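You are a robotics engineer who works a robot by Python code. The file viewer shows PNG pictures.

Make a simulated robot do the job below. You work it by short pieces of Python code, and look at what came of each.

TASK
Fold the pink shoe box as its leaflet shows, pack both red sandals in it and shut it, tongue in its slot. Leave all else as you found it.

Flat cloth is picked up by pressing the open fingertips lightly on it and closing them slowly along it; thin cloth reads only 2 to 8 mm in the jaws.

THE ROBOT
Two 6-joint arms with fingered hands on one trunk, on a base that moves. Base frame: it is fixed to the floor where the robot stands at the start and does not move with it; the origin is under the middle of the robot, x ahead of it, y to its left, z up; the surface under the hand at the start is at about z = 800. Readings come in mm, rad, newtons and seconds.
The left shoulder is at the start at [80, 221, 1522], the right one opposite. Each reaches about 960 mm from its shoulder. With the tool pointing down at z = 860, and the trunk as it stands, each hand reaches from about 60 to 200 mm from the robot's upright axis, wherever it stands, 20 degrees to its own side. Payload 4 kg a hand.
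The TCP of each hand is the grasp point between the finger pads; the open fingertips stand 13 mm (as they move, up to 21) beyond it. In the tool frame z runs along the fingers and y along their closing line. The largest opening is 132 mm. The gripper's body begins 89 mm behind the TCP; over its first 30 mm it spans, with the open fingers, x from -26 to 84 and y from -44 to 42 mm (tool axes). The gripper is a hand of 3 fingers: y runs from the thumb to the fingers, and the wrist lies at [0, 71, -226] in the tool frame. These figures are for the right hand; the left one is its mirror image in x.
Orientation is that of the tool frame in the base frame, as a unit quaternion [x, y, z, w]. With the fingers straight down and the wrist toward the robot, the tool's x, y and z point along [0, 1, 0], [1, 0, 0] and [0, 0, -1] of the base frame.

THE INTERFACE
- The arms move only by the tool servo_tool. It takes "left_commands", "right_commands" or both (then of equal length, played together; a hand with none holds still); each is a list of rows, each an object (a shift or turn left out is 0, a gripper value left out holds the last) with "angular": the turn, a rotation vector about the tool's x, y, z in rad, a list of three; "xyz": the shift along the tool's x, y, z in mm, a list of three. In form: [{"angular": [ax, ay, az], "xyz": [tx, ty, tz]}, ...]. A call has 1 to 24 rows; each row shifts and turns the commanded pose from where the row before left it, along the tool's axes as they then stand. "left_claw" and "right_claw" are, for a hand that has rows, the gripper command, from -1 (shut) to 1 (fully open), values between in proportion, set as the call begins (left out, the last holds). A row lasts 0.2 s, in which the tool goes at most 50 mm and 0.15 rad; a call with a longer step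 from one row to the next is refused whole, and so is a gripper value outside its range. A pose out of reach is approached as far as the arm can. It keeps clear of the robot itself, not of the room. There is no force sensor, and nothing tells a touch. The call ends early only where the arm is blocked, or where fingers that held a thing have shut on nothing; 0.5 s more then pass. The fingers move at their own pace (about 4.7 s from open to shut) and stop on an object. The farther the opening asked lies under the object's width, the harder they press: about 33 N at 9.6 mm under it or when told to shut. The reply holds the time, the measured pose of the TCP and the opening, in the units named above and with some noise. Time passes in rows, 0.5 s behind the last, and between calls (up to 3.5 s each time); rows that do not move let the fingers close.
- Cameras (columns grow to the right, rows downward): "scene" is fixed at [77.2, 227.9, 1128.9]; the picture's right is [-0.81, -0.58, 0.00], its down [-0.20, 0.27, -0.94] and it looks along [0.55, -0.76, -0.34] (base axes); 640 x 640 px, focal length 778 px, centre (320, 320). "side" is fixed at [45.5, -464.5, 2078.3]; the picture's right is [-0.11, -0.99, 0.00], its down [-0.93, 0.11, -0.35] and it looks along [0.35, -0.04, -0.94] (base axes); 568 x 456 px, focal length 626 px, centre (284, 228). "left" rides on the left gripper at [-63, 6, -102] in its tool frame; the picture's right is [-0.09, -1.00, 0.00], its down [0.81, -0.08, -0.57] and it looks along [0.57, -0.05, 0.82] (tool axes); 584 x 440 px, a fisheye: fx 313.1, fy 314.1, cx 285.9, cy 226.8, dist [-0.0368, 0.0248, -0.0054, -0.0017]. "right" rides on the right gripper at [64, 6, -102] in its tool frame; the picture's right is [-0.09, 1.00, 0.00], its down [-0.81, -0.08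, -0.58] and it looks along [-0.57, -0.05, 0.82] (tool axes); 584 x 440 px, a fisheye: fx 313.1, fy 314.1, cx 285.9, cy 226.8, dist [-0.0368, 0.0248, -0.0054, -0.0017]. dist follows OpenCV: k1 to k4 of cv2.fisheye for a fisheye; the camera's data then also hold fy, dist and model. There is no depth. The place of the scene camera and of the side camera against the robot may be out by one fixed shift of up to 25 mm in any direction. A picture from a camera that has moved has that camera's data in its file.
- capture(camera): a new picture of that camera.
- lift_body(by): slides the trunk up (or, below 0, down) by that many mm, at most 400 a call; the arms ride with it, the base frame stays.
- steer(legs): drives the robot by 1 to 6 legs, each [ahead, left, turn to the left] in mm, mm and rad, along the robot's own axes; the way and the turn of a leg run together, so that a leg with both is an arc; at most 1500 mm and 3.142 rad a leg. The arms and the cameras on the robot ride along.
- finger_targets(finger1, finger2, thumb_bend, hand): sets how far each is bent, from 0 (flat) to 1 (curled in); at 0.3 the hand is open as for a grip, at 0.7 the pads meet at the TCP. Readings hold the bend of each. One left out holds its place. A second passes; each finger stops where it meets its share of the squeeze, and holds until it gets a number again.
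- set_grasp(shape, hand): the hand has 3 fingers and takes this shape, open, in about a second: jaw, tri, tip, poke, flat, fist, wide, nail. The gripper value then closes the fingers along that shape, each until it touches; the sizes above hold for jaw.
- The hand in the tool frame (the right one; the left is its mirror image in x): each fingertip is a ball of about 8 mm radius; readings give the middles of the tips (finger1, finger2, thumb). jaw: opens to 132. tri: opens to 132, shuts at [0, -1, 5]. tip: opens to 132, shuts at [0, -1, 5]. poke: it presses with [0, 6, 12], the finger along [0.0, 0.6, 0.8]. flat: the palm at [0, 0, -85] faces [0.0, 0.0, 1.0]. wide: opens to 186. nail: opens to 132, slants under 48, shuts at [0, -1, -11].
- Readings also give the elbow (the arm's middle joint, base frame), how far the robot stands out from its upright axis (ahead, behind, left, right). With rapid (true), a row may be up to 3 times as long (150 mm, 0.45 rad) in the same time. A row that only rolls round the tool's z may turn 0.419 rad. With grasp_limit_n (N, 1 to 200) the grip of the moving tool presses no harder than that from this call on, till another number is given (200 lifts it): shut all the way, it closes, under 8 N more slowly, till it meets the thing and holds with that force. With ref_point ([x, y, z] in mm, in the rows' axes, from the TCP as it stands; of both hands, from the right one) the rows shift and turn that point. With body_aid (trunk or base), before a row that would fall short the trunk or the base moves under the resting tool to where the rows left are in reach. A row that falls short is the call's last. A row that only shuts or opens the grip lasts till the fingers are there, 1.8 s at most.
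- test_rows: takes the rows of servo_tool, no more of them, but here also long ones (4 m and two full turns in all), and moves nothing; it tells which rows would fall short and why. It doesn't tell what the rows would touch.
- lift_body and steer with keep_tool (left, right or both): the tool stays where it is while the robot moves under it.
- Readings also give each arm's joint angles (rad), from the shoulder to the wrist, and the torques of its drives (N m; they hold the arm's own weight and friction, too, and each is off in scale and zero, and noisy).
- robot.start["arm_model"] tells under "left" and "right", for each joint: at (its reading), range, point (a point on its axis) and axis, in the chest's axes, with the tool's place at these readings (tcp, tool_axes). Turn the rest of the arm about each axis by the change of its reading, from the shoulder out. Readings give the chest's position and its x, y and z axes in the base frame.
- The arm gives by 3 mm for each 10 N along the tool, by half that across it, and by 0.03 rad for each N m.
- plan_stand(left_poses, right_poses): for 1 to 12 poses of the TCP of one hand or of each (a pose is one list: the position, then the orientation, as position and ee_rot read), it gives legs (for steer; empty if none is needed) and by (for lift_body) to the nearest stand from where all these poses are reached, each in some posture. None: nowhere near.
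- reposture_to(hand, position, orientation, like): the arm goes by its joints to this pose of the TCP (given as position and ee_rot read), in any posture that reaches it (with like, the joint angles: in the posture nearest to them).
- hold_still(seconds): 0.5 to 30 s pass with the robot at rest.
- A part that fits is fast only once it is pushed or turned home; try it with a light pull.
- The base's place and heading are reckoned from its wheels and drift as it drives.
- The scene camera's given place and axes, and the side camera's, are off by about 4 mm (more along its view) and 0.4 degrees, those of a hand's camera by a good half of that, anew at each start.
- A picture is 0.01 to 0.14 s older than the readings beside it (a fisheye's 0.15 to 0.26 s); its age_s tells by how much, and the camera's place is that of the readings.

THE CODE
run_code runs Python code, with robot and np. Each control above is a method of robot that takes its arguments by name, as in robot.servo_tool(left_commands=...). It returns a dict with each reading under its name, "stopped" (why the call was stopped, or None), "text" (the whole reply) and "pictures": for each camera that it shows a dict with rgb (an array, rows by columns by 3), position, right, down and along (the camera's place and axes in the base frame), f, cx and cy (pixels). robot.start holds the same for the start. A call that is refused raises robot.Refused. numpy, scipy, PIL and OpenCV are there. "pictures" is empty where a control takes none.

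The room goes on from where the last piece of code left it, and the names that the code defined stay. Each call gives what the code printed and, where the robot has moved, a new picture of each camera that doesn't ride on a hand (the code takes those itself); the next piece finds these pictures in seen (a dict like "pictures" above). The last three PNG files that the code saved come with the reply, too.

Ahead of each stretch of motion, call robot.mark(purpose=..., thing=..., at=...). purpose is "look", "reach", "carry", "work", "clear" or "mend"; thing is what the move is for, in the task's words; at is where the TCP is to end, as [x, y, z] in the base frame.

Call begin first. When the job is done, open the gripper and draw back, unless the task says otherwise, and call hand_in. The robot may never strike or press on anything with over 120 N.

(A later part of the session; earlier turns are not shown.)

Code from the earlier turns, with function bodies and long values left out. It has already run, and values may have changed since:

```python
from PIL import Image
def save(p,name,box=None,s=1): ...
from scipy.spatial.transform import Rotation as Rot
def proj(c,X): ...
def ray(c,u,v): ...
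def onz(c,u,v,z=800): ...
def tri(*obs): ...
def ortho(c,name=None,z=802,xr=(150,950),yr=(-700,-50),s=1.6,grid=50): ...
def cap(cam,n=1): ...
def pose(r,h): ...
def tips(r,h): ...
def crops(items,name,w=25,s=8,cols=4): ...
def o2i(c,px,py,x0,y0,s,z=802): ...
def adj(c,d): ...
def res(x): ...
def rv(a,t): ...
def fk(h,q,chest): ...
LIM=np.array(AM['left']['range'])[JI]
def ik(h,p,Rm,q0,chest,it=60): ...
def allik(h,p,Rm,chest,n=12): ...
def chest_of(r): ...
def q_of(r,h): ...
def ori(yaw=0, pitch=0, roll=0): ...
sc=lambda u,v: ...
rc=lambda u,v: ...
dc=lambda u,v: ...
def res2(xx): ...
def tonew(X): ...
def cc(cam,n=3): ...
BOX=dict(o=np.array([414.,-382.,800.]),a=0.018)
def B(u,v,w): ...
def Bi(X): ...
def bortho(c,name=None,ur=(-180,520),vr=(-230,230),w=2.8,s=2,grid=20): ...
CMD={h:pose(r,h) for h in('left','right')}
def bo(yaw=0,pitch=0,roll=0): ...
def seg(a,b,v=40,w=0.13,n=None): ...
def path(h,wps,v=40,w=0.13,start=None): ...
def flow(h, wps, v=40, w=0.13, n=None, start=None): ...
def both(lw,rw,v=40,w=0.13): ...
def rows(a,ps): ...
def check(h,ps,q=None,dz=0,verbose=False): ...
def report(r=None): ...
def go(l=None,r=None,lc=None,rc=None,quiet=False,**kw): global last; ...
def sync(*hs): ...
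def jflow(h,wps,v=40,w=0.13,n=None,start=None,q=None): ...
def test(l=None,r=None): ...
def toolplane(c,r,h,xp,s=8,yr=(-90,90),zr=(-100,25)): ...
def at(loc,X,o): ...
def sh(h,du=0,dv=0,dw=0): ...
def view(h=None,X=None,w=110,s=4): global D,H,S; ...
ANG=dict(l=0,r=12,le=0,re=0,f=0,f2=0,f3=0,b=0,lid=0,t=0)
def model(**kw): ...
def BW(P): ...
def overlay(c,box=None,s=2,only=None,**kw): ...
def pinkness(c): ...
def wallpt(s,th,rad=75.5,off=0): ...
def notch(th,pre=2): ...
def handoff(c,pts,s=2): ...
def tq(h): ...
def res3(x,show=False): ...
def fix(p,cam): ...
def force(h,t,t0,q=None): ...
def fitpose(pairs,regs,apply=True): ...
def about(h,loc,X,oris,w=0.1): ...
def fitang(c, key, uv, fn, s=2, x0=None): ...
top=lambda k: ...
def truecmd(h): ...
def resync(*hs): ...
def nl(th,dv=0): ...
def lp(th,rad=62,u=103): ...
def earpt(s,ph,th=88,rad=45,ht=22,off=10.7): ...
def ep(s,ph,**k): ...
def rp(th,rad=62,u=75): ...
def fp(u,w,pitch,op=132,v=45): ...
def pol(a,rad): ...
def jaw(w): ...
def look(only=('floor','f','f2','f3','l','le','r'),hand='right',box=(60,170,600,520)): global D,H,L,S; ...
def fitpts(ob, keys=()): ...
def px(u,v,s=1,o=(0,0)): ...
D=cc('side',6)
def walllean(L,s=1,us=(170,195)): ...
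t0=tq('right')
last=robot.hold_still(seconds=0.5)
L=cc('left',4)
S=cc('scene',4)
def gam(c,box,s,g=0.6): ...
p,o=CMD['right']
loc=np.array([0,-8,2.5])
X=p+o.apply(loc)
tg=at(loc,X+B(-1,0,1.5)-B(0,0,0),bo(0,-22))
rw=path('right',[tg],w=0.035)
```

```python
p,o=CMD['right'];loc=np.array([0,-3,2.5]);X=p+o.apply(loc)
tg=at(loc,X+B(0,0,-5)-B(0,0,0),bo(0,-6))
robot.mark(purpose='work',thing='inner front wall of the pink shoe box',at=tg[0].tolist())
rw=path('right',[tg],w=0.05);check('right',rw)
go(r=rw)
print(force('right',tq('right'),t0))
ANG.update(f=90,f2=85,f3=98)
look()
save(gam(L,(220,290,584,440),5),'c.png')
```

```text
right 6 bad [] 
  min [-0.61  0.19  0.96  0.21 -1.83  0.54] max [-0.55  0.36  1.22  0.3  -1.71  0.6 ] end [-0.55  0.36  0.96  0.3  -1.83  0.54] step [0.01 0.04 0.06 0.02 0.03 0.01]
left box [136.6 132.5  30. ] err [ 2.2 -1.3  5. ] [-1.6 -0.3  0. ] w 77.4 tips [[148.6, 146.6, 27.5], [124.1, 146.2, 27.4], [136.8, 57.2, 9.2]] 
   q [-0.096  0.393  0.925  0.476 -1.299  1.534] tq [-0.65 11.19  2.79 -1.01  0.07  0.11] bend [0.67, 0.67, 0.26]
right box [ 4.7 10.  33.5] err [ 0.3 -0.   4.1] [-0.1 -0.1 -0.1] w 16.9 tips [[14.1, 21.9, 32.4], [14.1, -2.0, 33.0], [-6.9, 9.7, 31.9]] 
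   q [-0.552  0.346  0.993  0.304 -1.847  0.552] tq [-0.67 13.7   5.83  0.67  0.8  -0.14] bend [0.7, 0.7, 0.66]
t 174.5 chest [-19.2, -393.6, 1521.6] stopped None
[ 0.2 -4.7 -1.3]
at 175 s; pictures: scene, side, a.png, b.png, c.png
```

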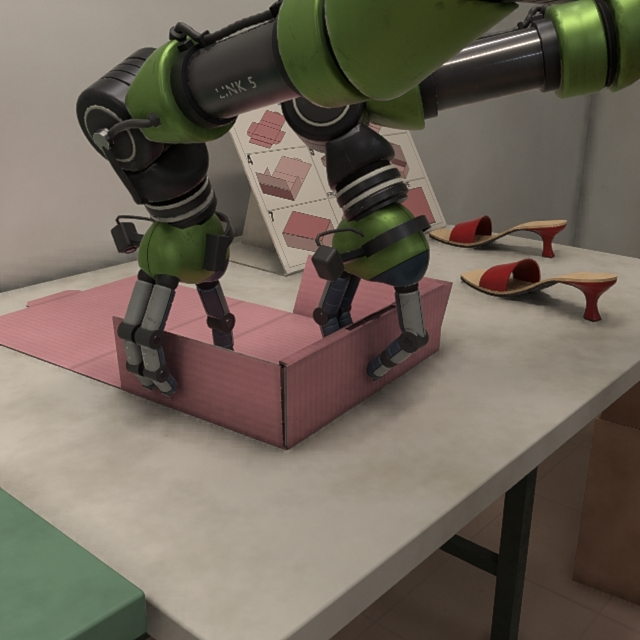

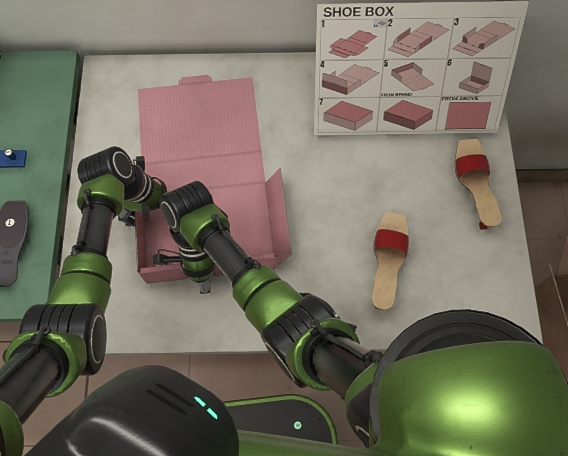

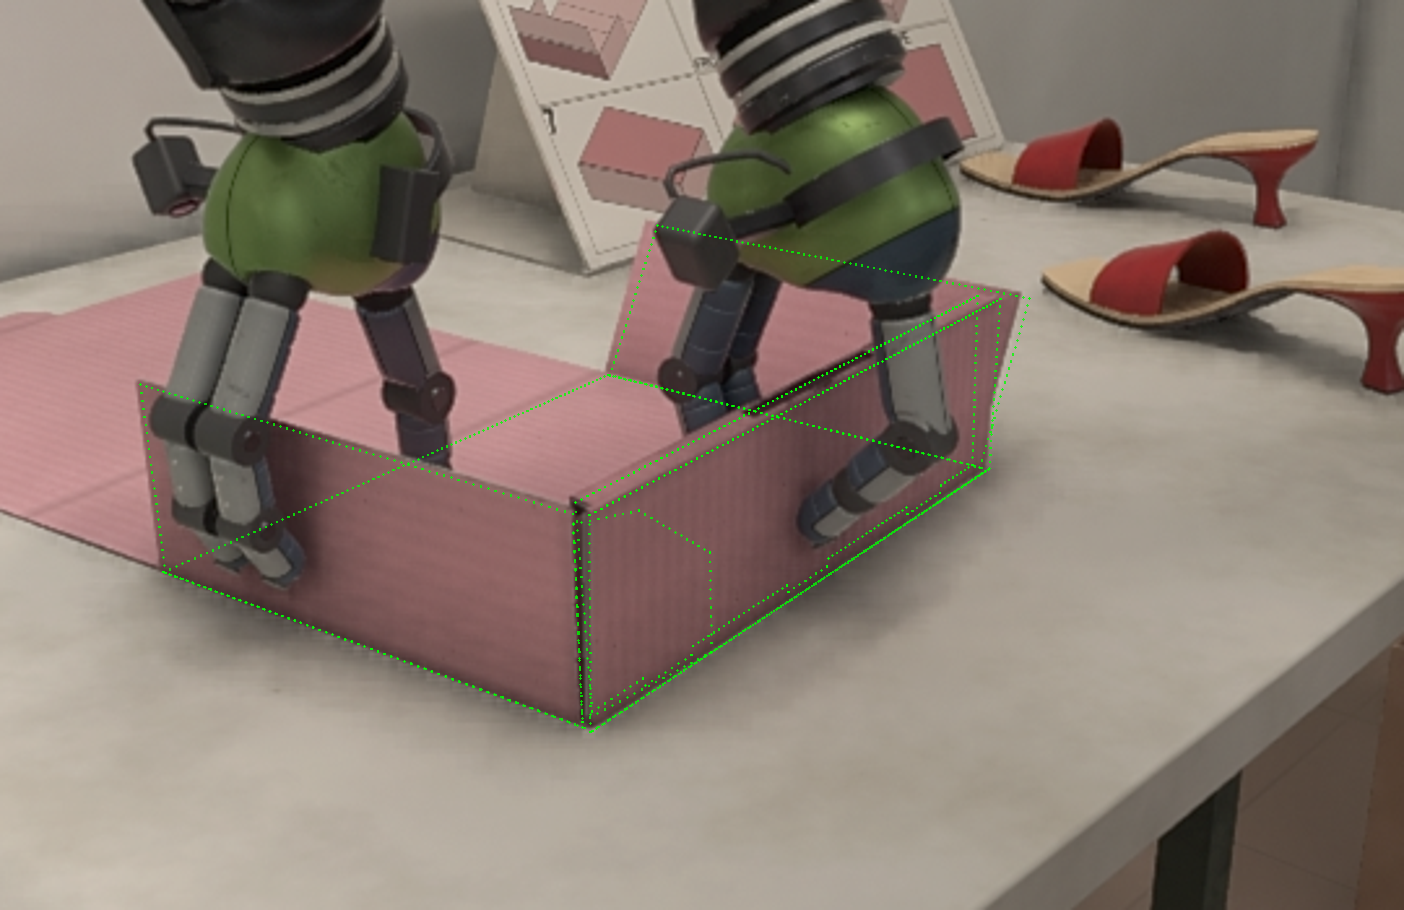

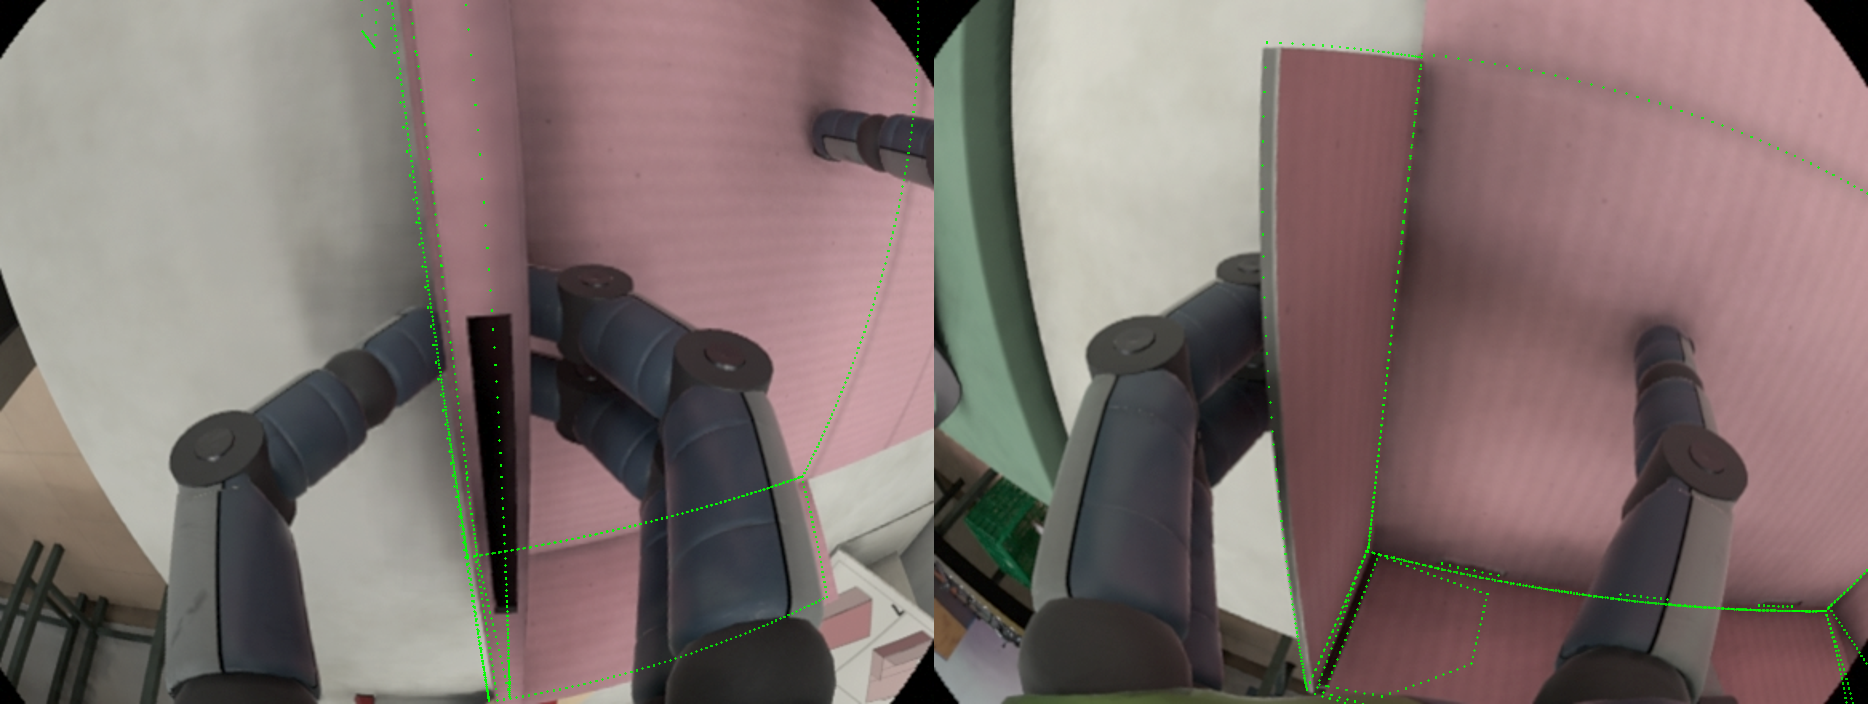

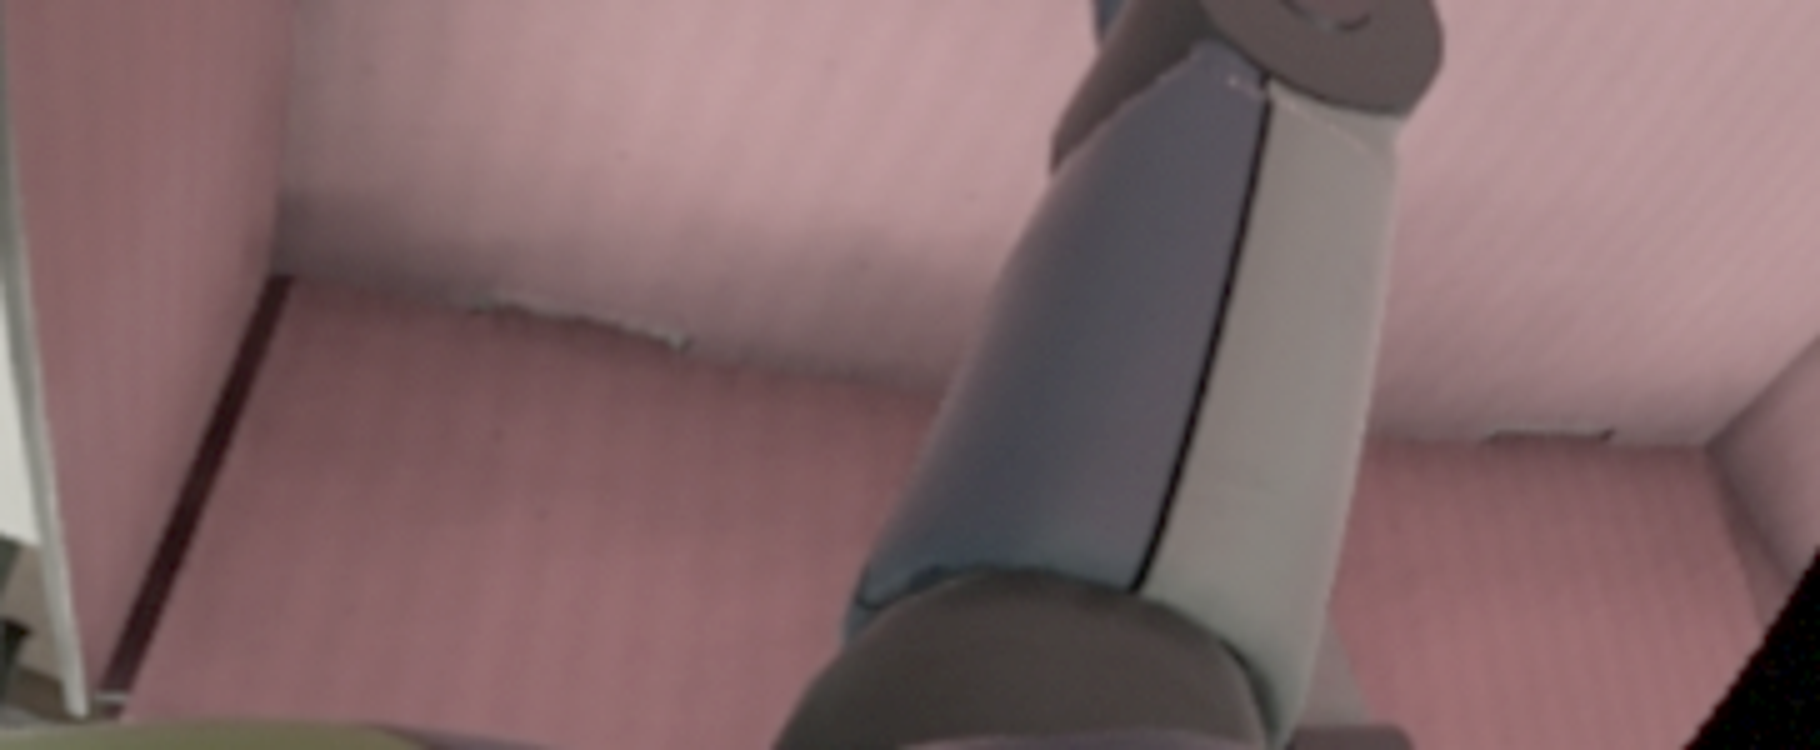

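```python
tg=sh('right',dw=-4)
robot.mark(purpose='clear',thing='inner front wall of the pink shoe box',at=tg[0].tolist())
go(r=path('right',[tg],v=2),quiet=True)
go(r=[CMD['right']]*4,rc=34)
look()
save(gam(L,(220,290,584,440),5),'c.png')
```

```text
left box [136.7 132.7  29.9] err [ 2.3 -1.1  4.9] [-1.6 -0.3  0. ] w 77.6 tips [[148.7, 146.8, 27.4], [124.2, 146.4, 27.3], [136.1, 56.3, 8.4]] 
   q [-0.096  0.391  0.929  0.476 -1.3    1.534] tq [ 0.07 12.03  3.06 -0.99  0.16  0.07] bend [0.67, 0.67, 0.26]
right box [ 4.  10.1 26.4] err [-0.4  0.1  1. ] [-0.2 -0.   0.1] w 34.8 tips [[29.1, 21.8, 23.9], [29.1, -0.8, 23.8], [-20.3, 10.5, 19.5]] 
   q [-0.553  0.351  0.963  0.302 -1.826  0.546] tq [ 0.34 13.04  6.16  0.26 -0.23  0.1 ] bend [0.6, 0.6, 0.6]
t 177.0 chest [-17.5, -392.2, 1522.0] stopped None
at 177 s; pictures: scene, side, a.png, b.png, c.png
```

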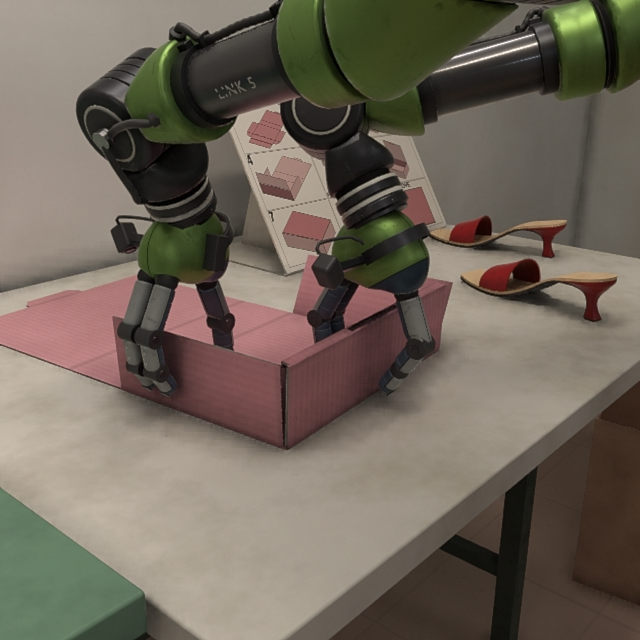

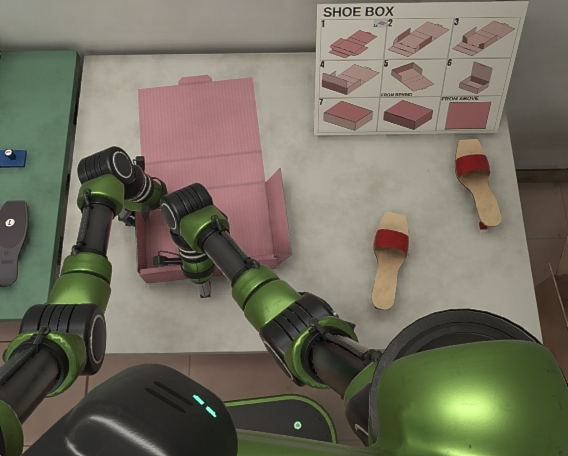

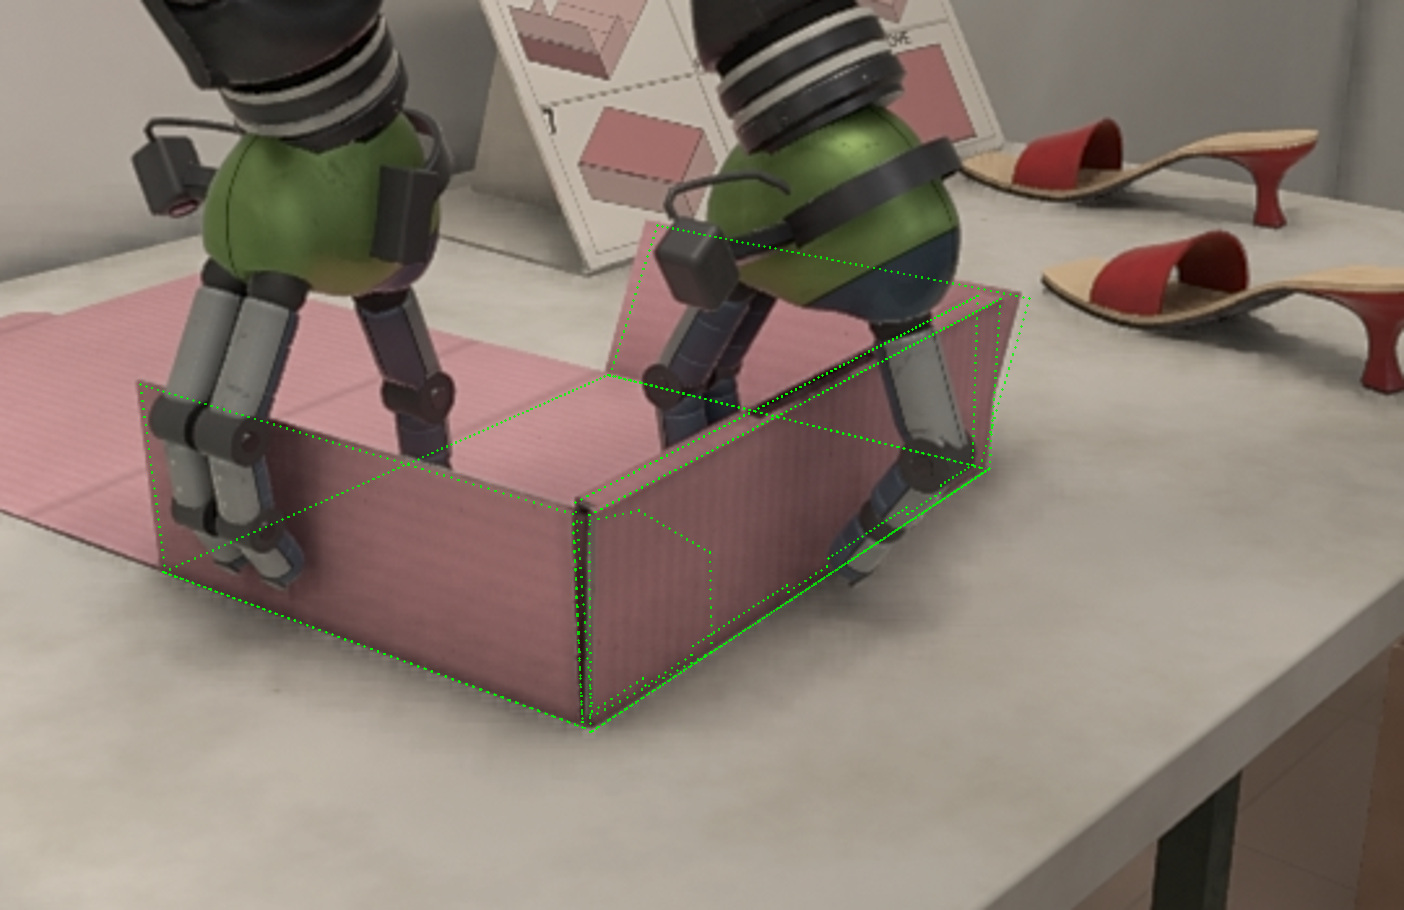

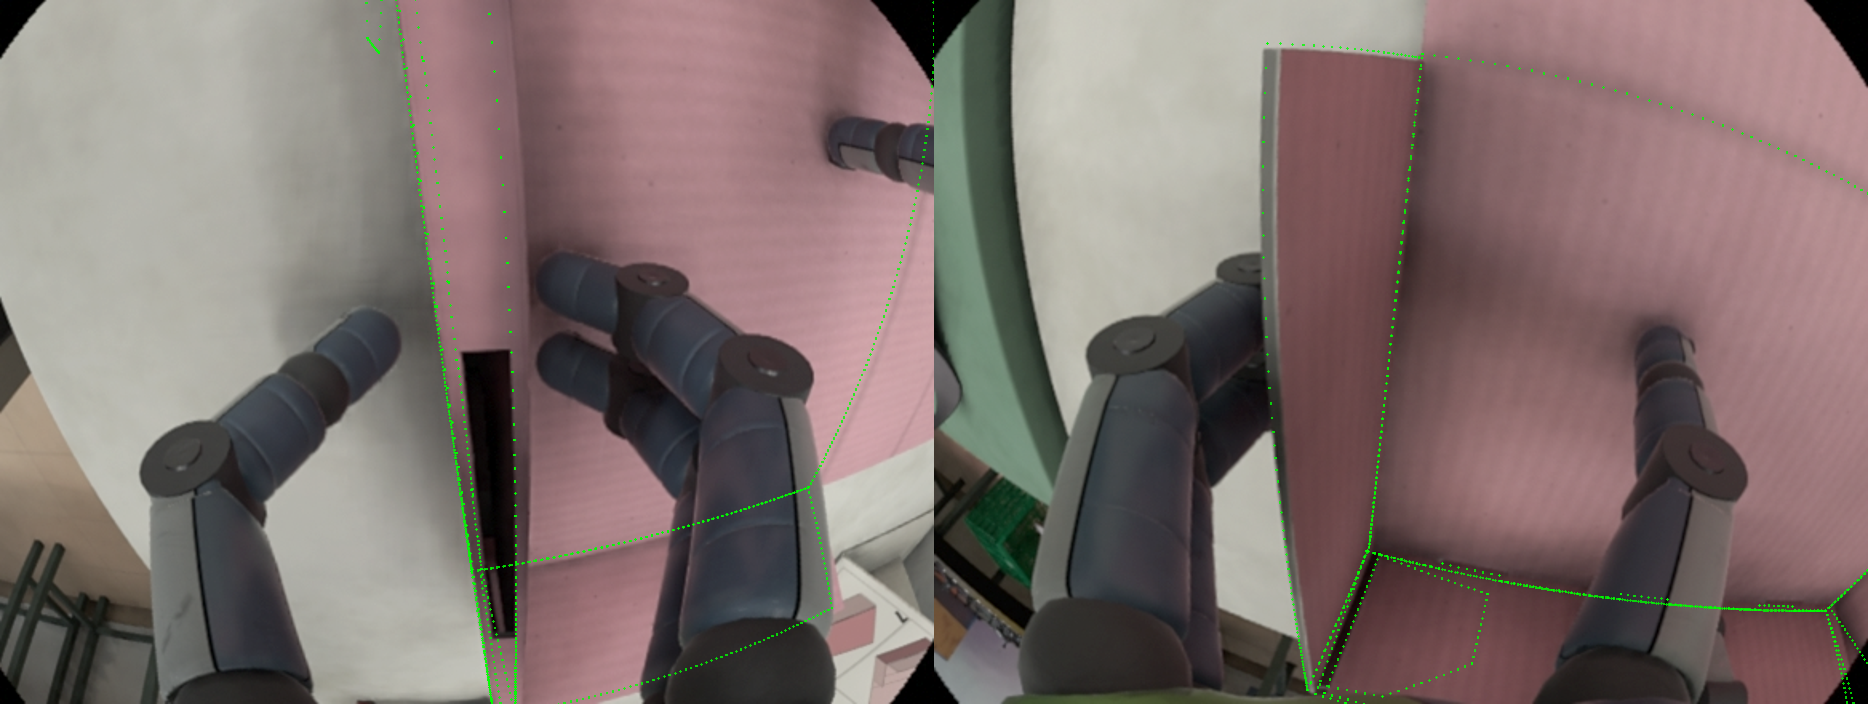

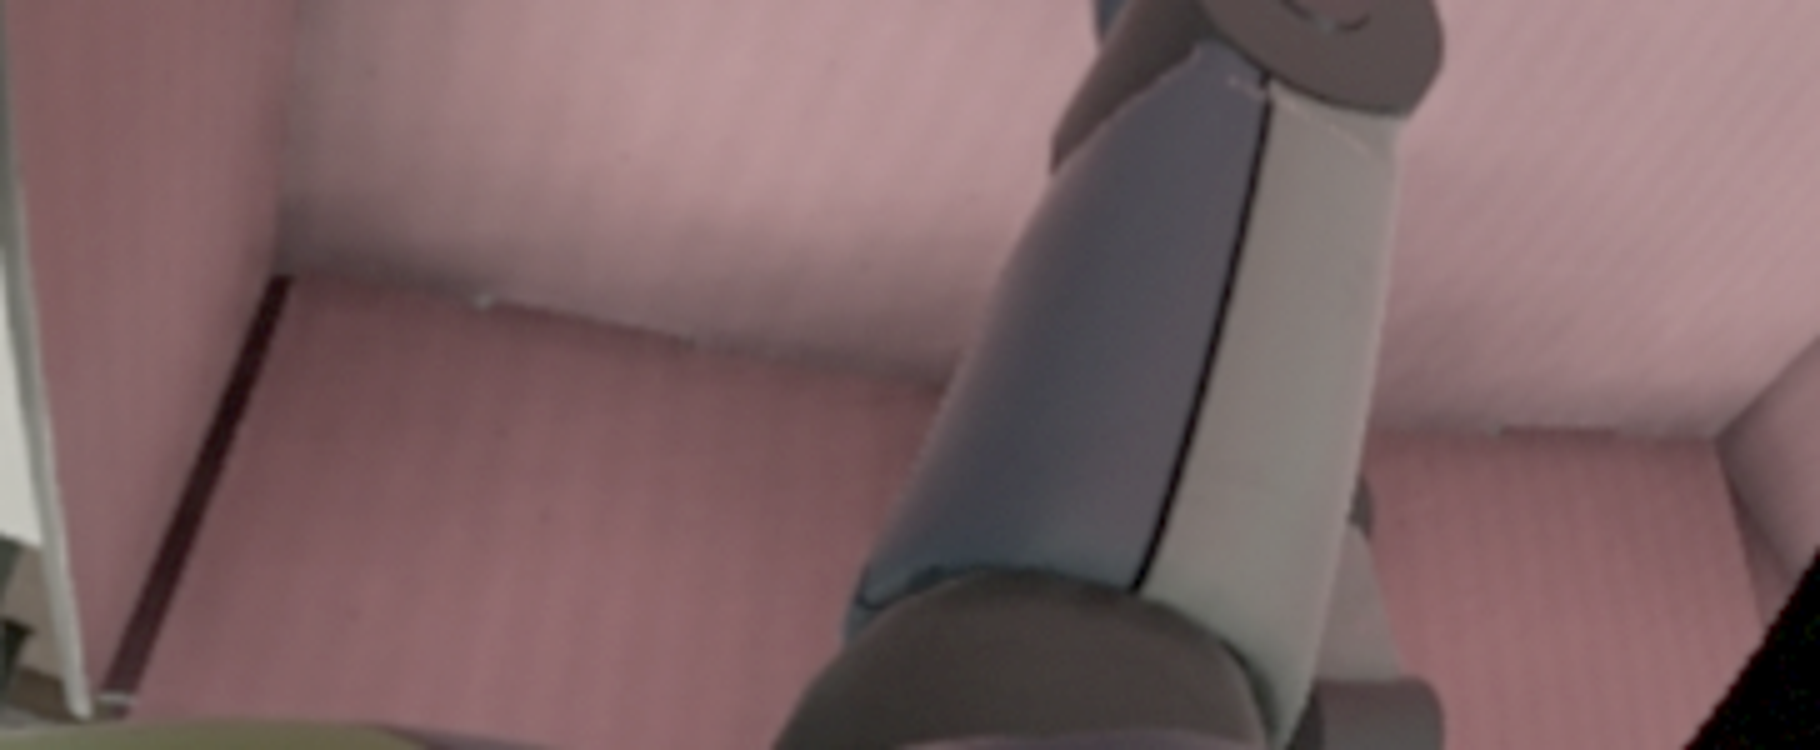

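```python
print(LIM, last['text'][900:])
def keyposes(K,dzs=(0,-100,-160,-220,-280)):
    for name,h,(p,o) in K:
        print(name)
        for dz in dzs:
            ch=chest_of(last);ch=(ch[0]+[0,0,dz],ch[1])
            print('   ',dz,[list(q) for q in allik(h,p,o,ch,8)])
np.set_printoptions(legacy='1.25')
K=[('R wall push','right',(B(160,-190,40),bo(-90,0))),('R pinch','right',(B(160,-138,55),bo(-90,0))),('R tilt','right',(B(140,-138,96),Rot.from_euler('y',-15,degrees=True)*bo(-90,0))),
('R rim pin','right',fp(4,88,-35,60,v=-80)),('R tongue','right',fp(30,102,-35,60,v=-10)),
('L under','left',(B(335,120,25),bo(-90,-50))),('L 45','left',(B(310,120,95),bo(-90,-78))),('L 90','left',(B(210,120,145),bo(-90,-78))),('L 150','left',(B(145,120,120),bo(-90,-35))),('L top','left',(B(125,115,95),bo(-90,5))),('L in','left',(B(200,115,70),bo(-90,10)))]
keyposes(K)
crops([(S,B(-2.7,138.5,0)),(S,B(-2.7,-138.5,0)),(S,B(476.5,-136,2.7)),(S,B(200,139.7,2)),(D,B(476.5,-136,2.7)),(D,B(476.5,136,2.7)),(D,B(201,-137,2.7)),(L,B(200,137,2.7))],'a.png')
```

```text
[[-1.867  1.867]
 [-1.152  2.164]
 [ 0.035  2.566]
 [-2.862  2.862]
 [-2.007  2.007]
 [-3.002  3.002]] up): [-774.0, 66.0]
robot x, y, heading: [-20.7, -396.8, -0.001]
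stands out: [669.0, 290.0, 300.0, 319.0]
chest position: [-17.5, -392.2, 1522.0]
chest axes: [[1.0, -0.0009, -0.0016], [0.0009, 1.0, -0.0004], [0.0016, 0.0004, 1.0]]
R wall push
    0 [[0.03, 0.51, 0.72, 0.72, -1.34, 1.32], [0.03, 0.51, 0.72, -2.42, 1.34, -1.82]]
    -100 [[0.03, 0.41, 1.19, 0.7, -1.62, 1.56], [0.03, 0.41, 1.19, -2.44, 1.62, -1.58]]
    -160 [[0.03, 0.41, 1.36, 0.71, -1.75, 1.67], [0.03, 0.41, 1.36, -2.43, 1.75, -1.47]]
    -220 [[0.03, 0.44, 1.49, 0.74, -1.87, 1.78], [0.03, 0.44, 1.49, -2.4, 1.87, -1.36]]
    -280 [[0.03, 0.49, 1.59, 0.78, -1.98, 1.89], [0.03, 0.49, 1.59, -2.36, 1.98, -1.25]]
R pinch
    0 [[-0.06, 0.48, 0.81, 0.72, -1.33, 1.44], [-0.07, 0.48, 0.81, -2.42, 1.33, -1.7]]
    -100 [[-0.06, 0.41, 1.23, 0.7, -1.59, 1.66], [-0.06, 0.41, 1.23, -2.44, 1.59, -1.48]]
    -160 [[-0.06, 0.42, 1.4, 0.71, -1.72, 1.77], [-0.06, 0.42, 1.4, -2.43, 1.72, -1.37]]
    -220 [[-0.06, 0.45, 1.52, 0.73, -1.84, 1.88], [-0.06, 0.45, 1.52, -2.41, 1.84, -1.26]]
    -280 [[-0.06, 0.51, 1.61, 0.76, -1.95, 1.99], [-0.06, 0.51, 1.61, -2.38, 1.95, -1.16]]
R tilt
    0 [[-0.08, 0.19, 1.35, 0.71, -1.3, 1.44], [-0.08, 0.19, 1.35, -2.43, 1.3, -1.71]]
    -100 [[-0.08, 0.19, 1.64, 0.68, -1.53, 1.62], [-0.08, 0.19, 1.64, -2.46, 1.53, -1.52]]
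    -160 [[-0.08, 0.23, 1.77, 0.68, -1.66, 1.73], [-0.08, 0.23, 1.77, -2.46, 1.66, -1.41]]
    -220 [[-0.07, 0.29, 1.87, 0.7, -1.78, 1.83], [-0.08, 0.29, 1.87, -2.44, 1.78, -1.31]]
    -280 [[-0.07, 0.38, 1.94, 0.73, -1.9, 1.94], [-0.07, 0.38, 1.94, -2.41, 1.9, -1.2]]
R rim pin
    0 [[-0.55, -0.18, 1.71, 0.05, -1.61, 0.54]]
    -100 [[-0.55, -0.18, 2.01, 0.05, -1.9, 0.56]]
    -160 []
    -220 []
    -280 []
R tongue
    0 [[-0.67, -0.02, 1.6, 0.06, -1.64, 0.67]]
    -100 [[-0.67, -0.01, 1.88, 0.06, -1.93, 0.69]]
    -160 []
    -220 []
    -280 []
L under
    0 []
    -100 []
    -160 []
    -220 []
    -280 []
L 45
    0 []
    -100 []
    -160 []
    -220 []
    -280 []
L 90
    0 []
    -100 [[0.22, 0.64, 0.8, 0.64, -1.6, -1.82], [0.22, 0.64, 0.8, -2.5, 1.6, 1.32]]
    -160 [[0.22, 0.6, 1.04, 0.66, -1.76, -1.7], [0.22, 0.6, 1.04, -2.48, 1.76, 1.45]]
    -220 [[0.22, 0.61, 1.2, 0.68, -1.89, -1.59], [0.22, 0.61, 1.2, -2.46, 1.89, 1.55]]
    -280 [[0.22, 0.65, 1.31, 0.72, -2.0, -1.48], [0.22, 0.65, 1.31, -2.42, 2.0, 1.66]]
L 150
    0 [[-0.01, 0.36, 1.21, -0.09, -1.57, -1.55]]
    -100 [[-0.01, 0.37, 1.48, -0.09, -1.86, -1.58]]
    -160 []
    -220 []
    -280 []
L top
    0 [[-0.34, 0.41, 1.03, -0.74, -1.72, -1.23], [-0.34, 0.41, 1.03, 2.4, 1.72, 1.91]]
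    -100 [[-0.34, 0.39, 1.36, -0.8, -1.94, -1.45], [-0.34, 0.39, 1.36, 2.34, 1.94, 1.69]]
    -160 []
    -220 []
    -280 []
L in
    0 []
    -100 [[-0.33, 0.66, 0.81, -0.83, -1.76, -1.28], [-0.33, 0.66, 0.81, 2.31, 1.76, 1.86]]
    -160 [[-0.33, 0.64, 1.03, -0.87, -1.89, -1.43], [-0.33, 0.64, 1.03, 2.27, 1.89, 1.71]]
    -220 [[-0.33, 0.65, 1.18, -0.92, -1.99, -1.57], [-0.33, 0.65, 1.18, 2.22, 1.99, 1.57]]
    -280 []
at 177 s; pictures: a.png
```

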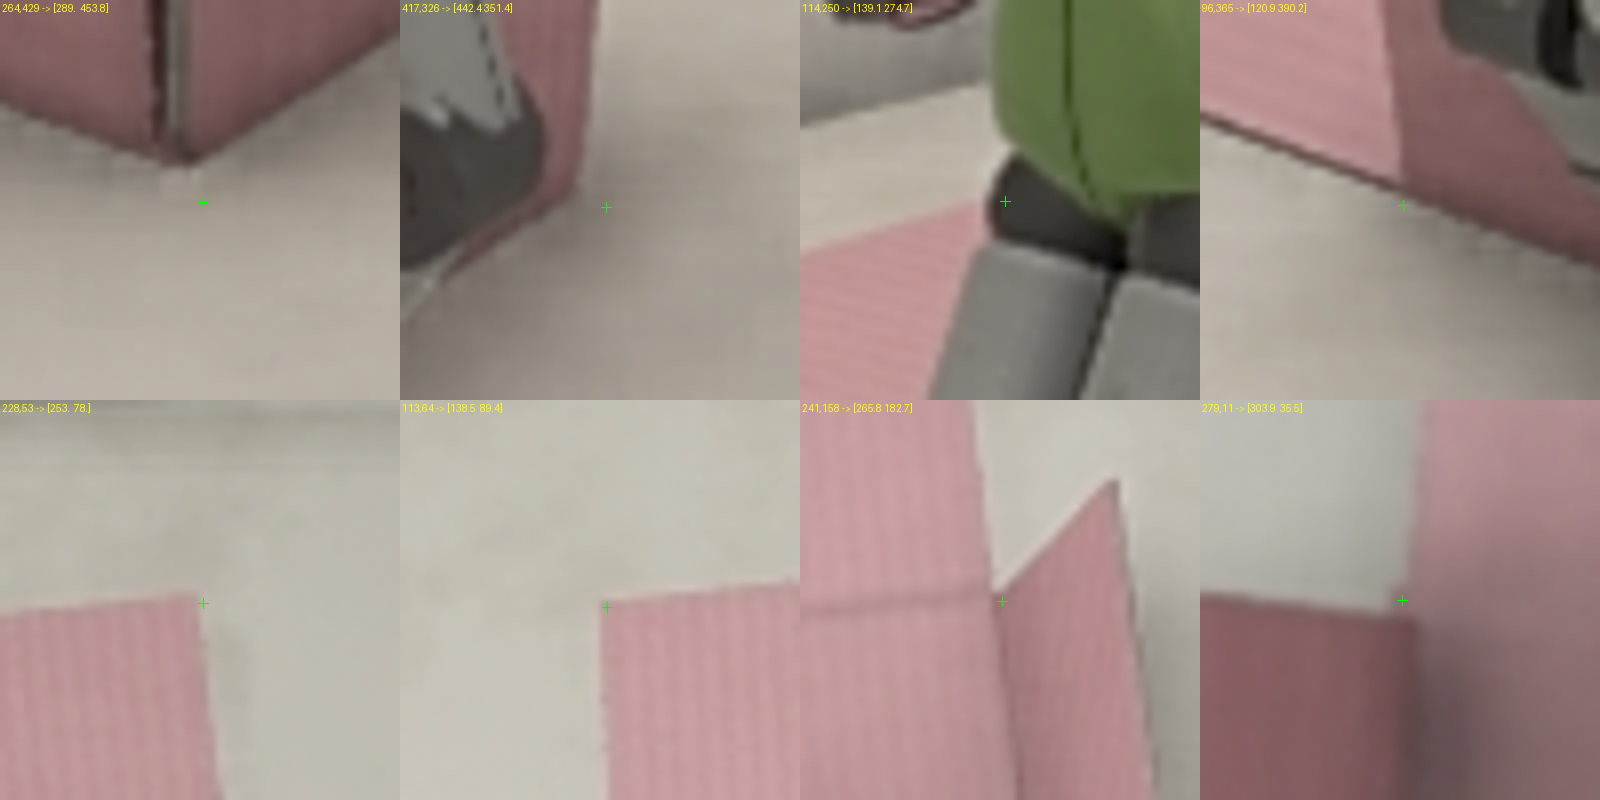

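```python
def scan(K,st):
    for name,h,(p,o) in K:
        s=''
        for dx,dz in st:
            ch=chest_of(last);ch=(ch[0]+[dx,0,dz],ch[1])
            sol=[q for q in allik(h,p,o,ch,6) if q[4]<0]
            s+=' | '+(str(sol[0][2:]) if sol else '   -   ').ljust(26)
        print(name.ljust(14),s)
K=[('R pinch','right',(B(160,-138,55),bo(-90,0))),('R rim pin35','right',fp(4,88,-35,60,v=-80)),('R rim pin45','right',fp(4,88,-45,60,v=-80)),('R tongue','right',fp(30,102,-35,60,v=-10)),('R tongue45','right',fp(30,102,-45,60,v=-10))]
for y in(-90,-70,-50): K+=[(f'under {y}','left',(B(325,120,25),bo(y,-50))),(f'L45 {y}','left',(B(300,120,90),bo(y,-78)))]
K+=[('L 90','left',(B(210,120,140),bo(-90,-78))),('L 150','left',(B(145,120,120),bo(-90,-35))),('L top','left',(B(125,115,95),bo(-90,5))),('L in','left',(B(200,115,70),bo(-90,10))),
('s1','right',(np.array([410,-741,840.]),ori(80,0))),('s2','right',(np.array([570,-960,840.]),ori(85,0))),('s1 place','right',(B(60,0,45),bo(0,0))),('s2 place','right',(B(145,0,45),bo(180,0))),('s1 place180','right',(B(60,0,45),bo(180,0))),('s2 place0','right',(B(145,0,45),bo(0,0)))]
scan(K,[(0,-110),(60,-70),(110,0),(110,-60)])
print(onz(D,290,395,0),onz(D,290,395,200),onz(D,290,353,0),onz(D,290,353,800),onz(S,500,600,0))
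```

```text
R pinch         | [ 1.26  0.7  -1.61  1.68]  | [ 1.4   0.7  -1.58  1.66]  | [ 1.35  0.71 -1.44  1.56]  | [ 1.55  0.7  -1.58  1.68] 
R rim pin35     | [ 2.03  0.05 -1.93  0.56]  | [ 2.04  0.06 -1.78  0.67]  | [ 1.89  0.07 -1.54  0.8 ]  | [ 2.08  0.07 -1.71  0.81] 
R rim pin45     | [ 2.04 -0.05 -1.71  0.6 ]  | [ 2.02 -0.06 -1.57  0.75]  | [ 1.86 -0.07 -1.35  0.94]  | [ 2.05 -0.07 -1.51  0.93] 
R tongue        | [ 1.9   0.06 -1.96  0.69]  | [ 1.92  0.07 -1.84  0.8 ]  | [ 1.8   0.07 -1.62  0.91]  | [ 1.98  0.07 -1.79  0.92] 
R tongue45      | [ 1.92 -0.06 -1.77  0.72]  | [ 1.92 -0.06 -1.65  0.86]  | [ 1.77 -0.07 -1.45  1.01]  | [ 1.96 -0.07 -1.62  1.  ] 
under -90       |    -                       |    -                       |    -                       |    -                      
L45 -90         |    -                       |    -                       |    -                       |    -                      
under -70       |    -                       |    -                       |    -                       | [ 0.77  0.17 -1.25 -1.35] 
L45 -70         |    -                       | [ 0.64  0.71 -1.21 -1.69]  | [ 0.44  0.77 -1.06 -1.87]  | [ 0.94  0.68 -1.3  -1.63] 
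under -50       | [ 0.21  0.16 -1.01 -0.98]  | [ 0.75  0.14 -1.19 -0.95]  | [ 0.65  0.16 -1.02 -0.98]  | [ 1.02  0.14 -1.28 -0.94] 
L45 -50         | [ 0.94  0.62 -1.11 -1.21]  | [ 1.08  0.63 -1.1  -1.25]  | [ 0.96  0.71 -0.96 -1.4 ]  | [ 1.25  0.63 -1.13 -1.25] 
L 90            | [ 0.83  0.64 -1.61 -1.81]  | [ 1.03  0.64 -1.64 -1.82]  | [ 0.97  0.64 -1.52 -1.94]  | [ 1.23  0.64 -1.69 -1.81] 
L 150           | [ 1.51 -0.09 -1.88 -1.58]  | [ 1.64 -0.09 -1.84 -1.57]  | [ 1.62 -0.09 -1.67 -1.56]  | [ 1.78 -0.09 -1.84 -1.57] 
L top           | [ 1.39 -0.8  -1.96 -1.48]  | [ 1.51 -0.79 -1.96 -1.41]  | [ 1.46 -0.74 -1.87 -1.25]  | [ 1.64 -0.78 -2.   -1.38] 
L in            | [ 0.86 -0.84 -1.79 -1.31]  | [ 1.06 -0.83 -1.82 -1.29]  | [ 1.02 -0.8  -1.74 -1.15]  | [ 1.26 -0.83 -1.88 -1.3 ] 
s1              | [ 1.8  -0.71 -1.73 -1.69]  | [ 1.84 -0.7  -1.62 -1.64]  | [ 1.72 -0.7  -1.42 -1.52]  | [ 1.91 -0.7  -1.55 -1.63] 
s2              | [ 0.86 -0.67 -1.25 -1.84]  | [ 1.03 -0.66 -1.21 -1.88]  | [ 0.94 -0.7  -1.05 -1.81]  | [ 1.2  -0.64 -1.21 -1.95] 
s1 place        |    -                       |    -                       | [ 1.16  0.38 -1.99  0.6 ]  |    -                      
s2 place        | [ 1.35 -0.35 -1.07 -2.57]  | [ 1.43 -0.41 -1.04 -2.48]  | [ 1.34 -0.5  -0.91 -2.31]  | [ 1.55 -0.44 -1.07 -2.41] 
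s1 place180     | [ 1.62 -0.4  -1.18 -2.5 ]  | [ 1.66 -0.46 -1.13 -2.37]  | [ 1.54 -0.56 -1.   -2.17]  | [ 1.74 -0.51 -1.15 -2.27] 
s2 place0       | [ 0.43  0.27 -1.95  0.4 ]  |    -                       | [ 0.73  0.31 -1.88  0.47]  |    -                      
[ 237.284 -522.547    0.   ] [ 218.667 -518.317  200.   ] [ 370.643 -538.25     0.   ] [ 244.832 -515.285  800.   ] [  540.87 -1115.13     0.  ]
at 177 s; pictures: none, as the robot has not moved
```

```python
L=cc('left',10);H=cc('right',6);S=cc('scene',8)
fitpts([(S,(286.6,449.1),(0,138,1.4)),(S,(438.4,349.5),(0,-138,1.4)),(D,(252.3,76.6),(476.5,-136,2.7)),(D,(137.6,88.8),(476.5,136,2.7)),(L,(305.8,38.1),(200,135.7,2.7))])
save(gam(L,(270,0,350,90),14,0.8),'a.png')
save(np.hstack([gam(S,(95,360,145,410),16,.7),gam(S,(270,290,320,340),16,.7)]),'b.png')
print(BOX)
```

```text
[ 424.38 -370.65    1.18] res [ 1.4  1.6  0.7 -0.3 -0.5  0.9 -0.2  0.9  0.  -1.3]
{'o': array([ 424.383, -370.65 ,  800.   ]), 'a': 0.011785770300664924}
at 177 s; pictures: a.png, b.png
```

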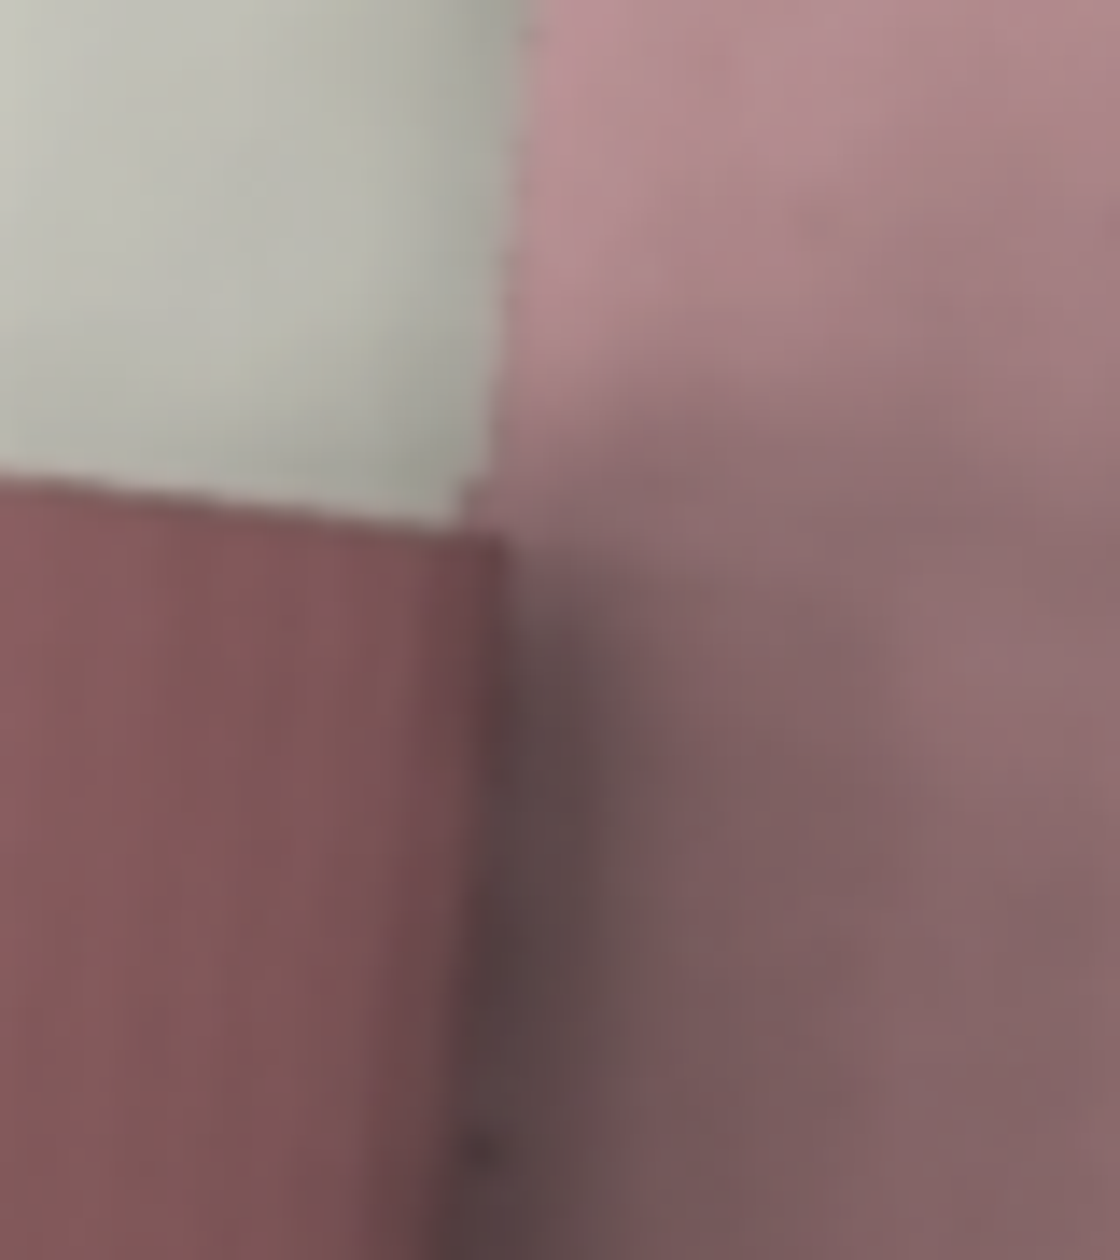

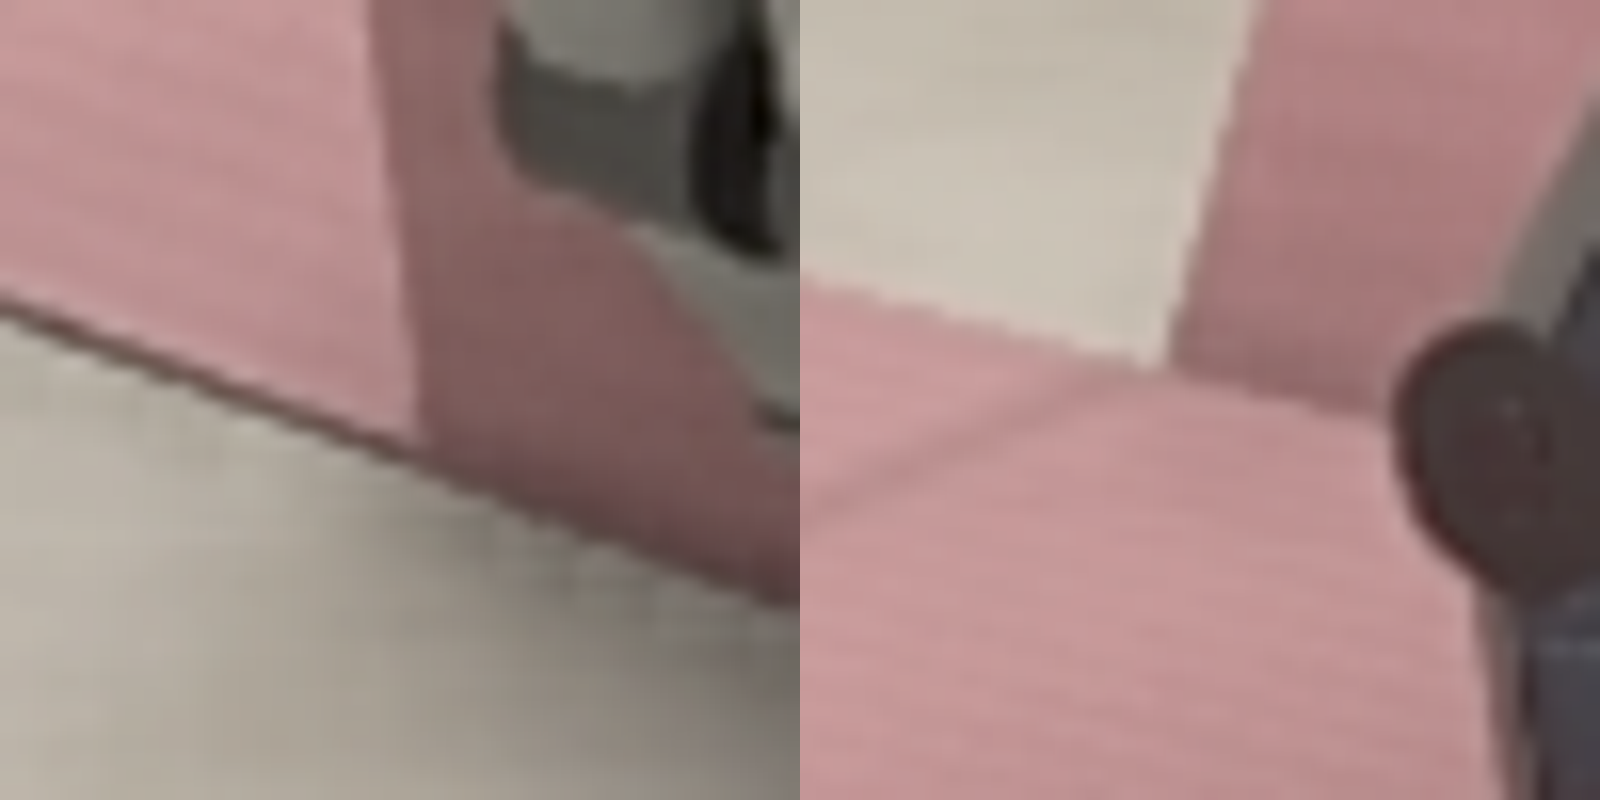

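```python
rw=flow('right',[(B(4,8,80),bo(0,-8)),(B(15,-5,115),bo(-8,-9)),(B(90,-100,135),bo(-60,-5)),(B(148,-150,105),bo(-90,0)),(B(150,-153,70),bo(-90,0)),(B(150,-153,54),bo(-90,0))],v=35)
check('right',rw)
if test(r=rw):
    robot.mark(purpose='reach',thing='right side wall of the pink shoe box',at=rw[-1][0].tolist())
    go(r=rw,rc=70)
    look(only=('floor','f','l','r'))
```

```text
right 16 bad [(2, 0.046), (3, 0.025)] 
  min [-0.55  0.26  0.87  0.3  -2.01  0.57] max [-0.04  0.45  1.39  0.72 -1.36  1.52] end [-0.04  0.45  0.87  0.72 -1.36  1.42] step [0.05 0.04 0.17 0.05 0.09 0.11]
right hand would fall short: row 3 (row 3: joint 5 at its end (1 is at the shoulder); short by 27.0 mm and 0.105 rad; another posture of the arm reaches the last pose; with body_aid the robot looks for a place from which the rows are in reach)
at 177 s; pictures: scene, side
```

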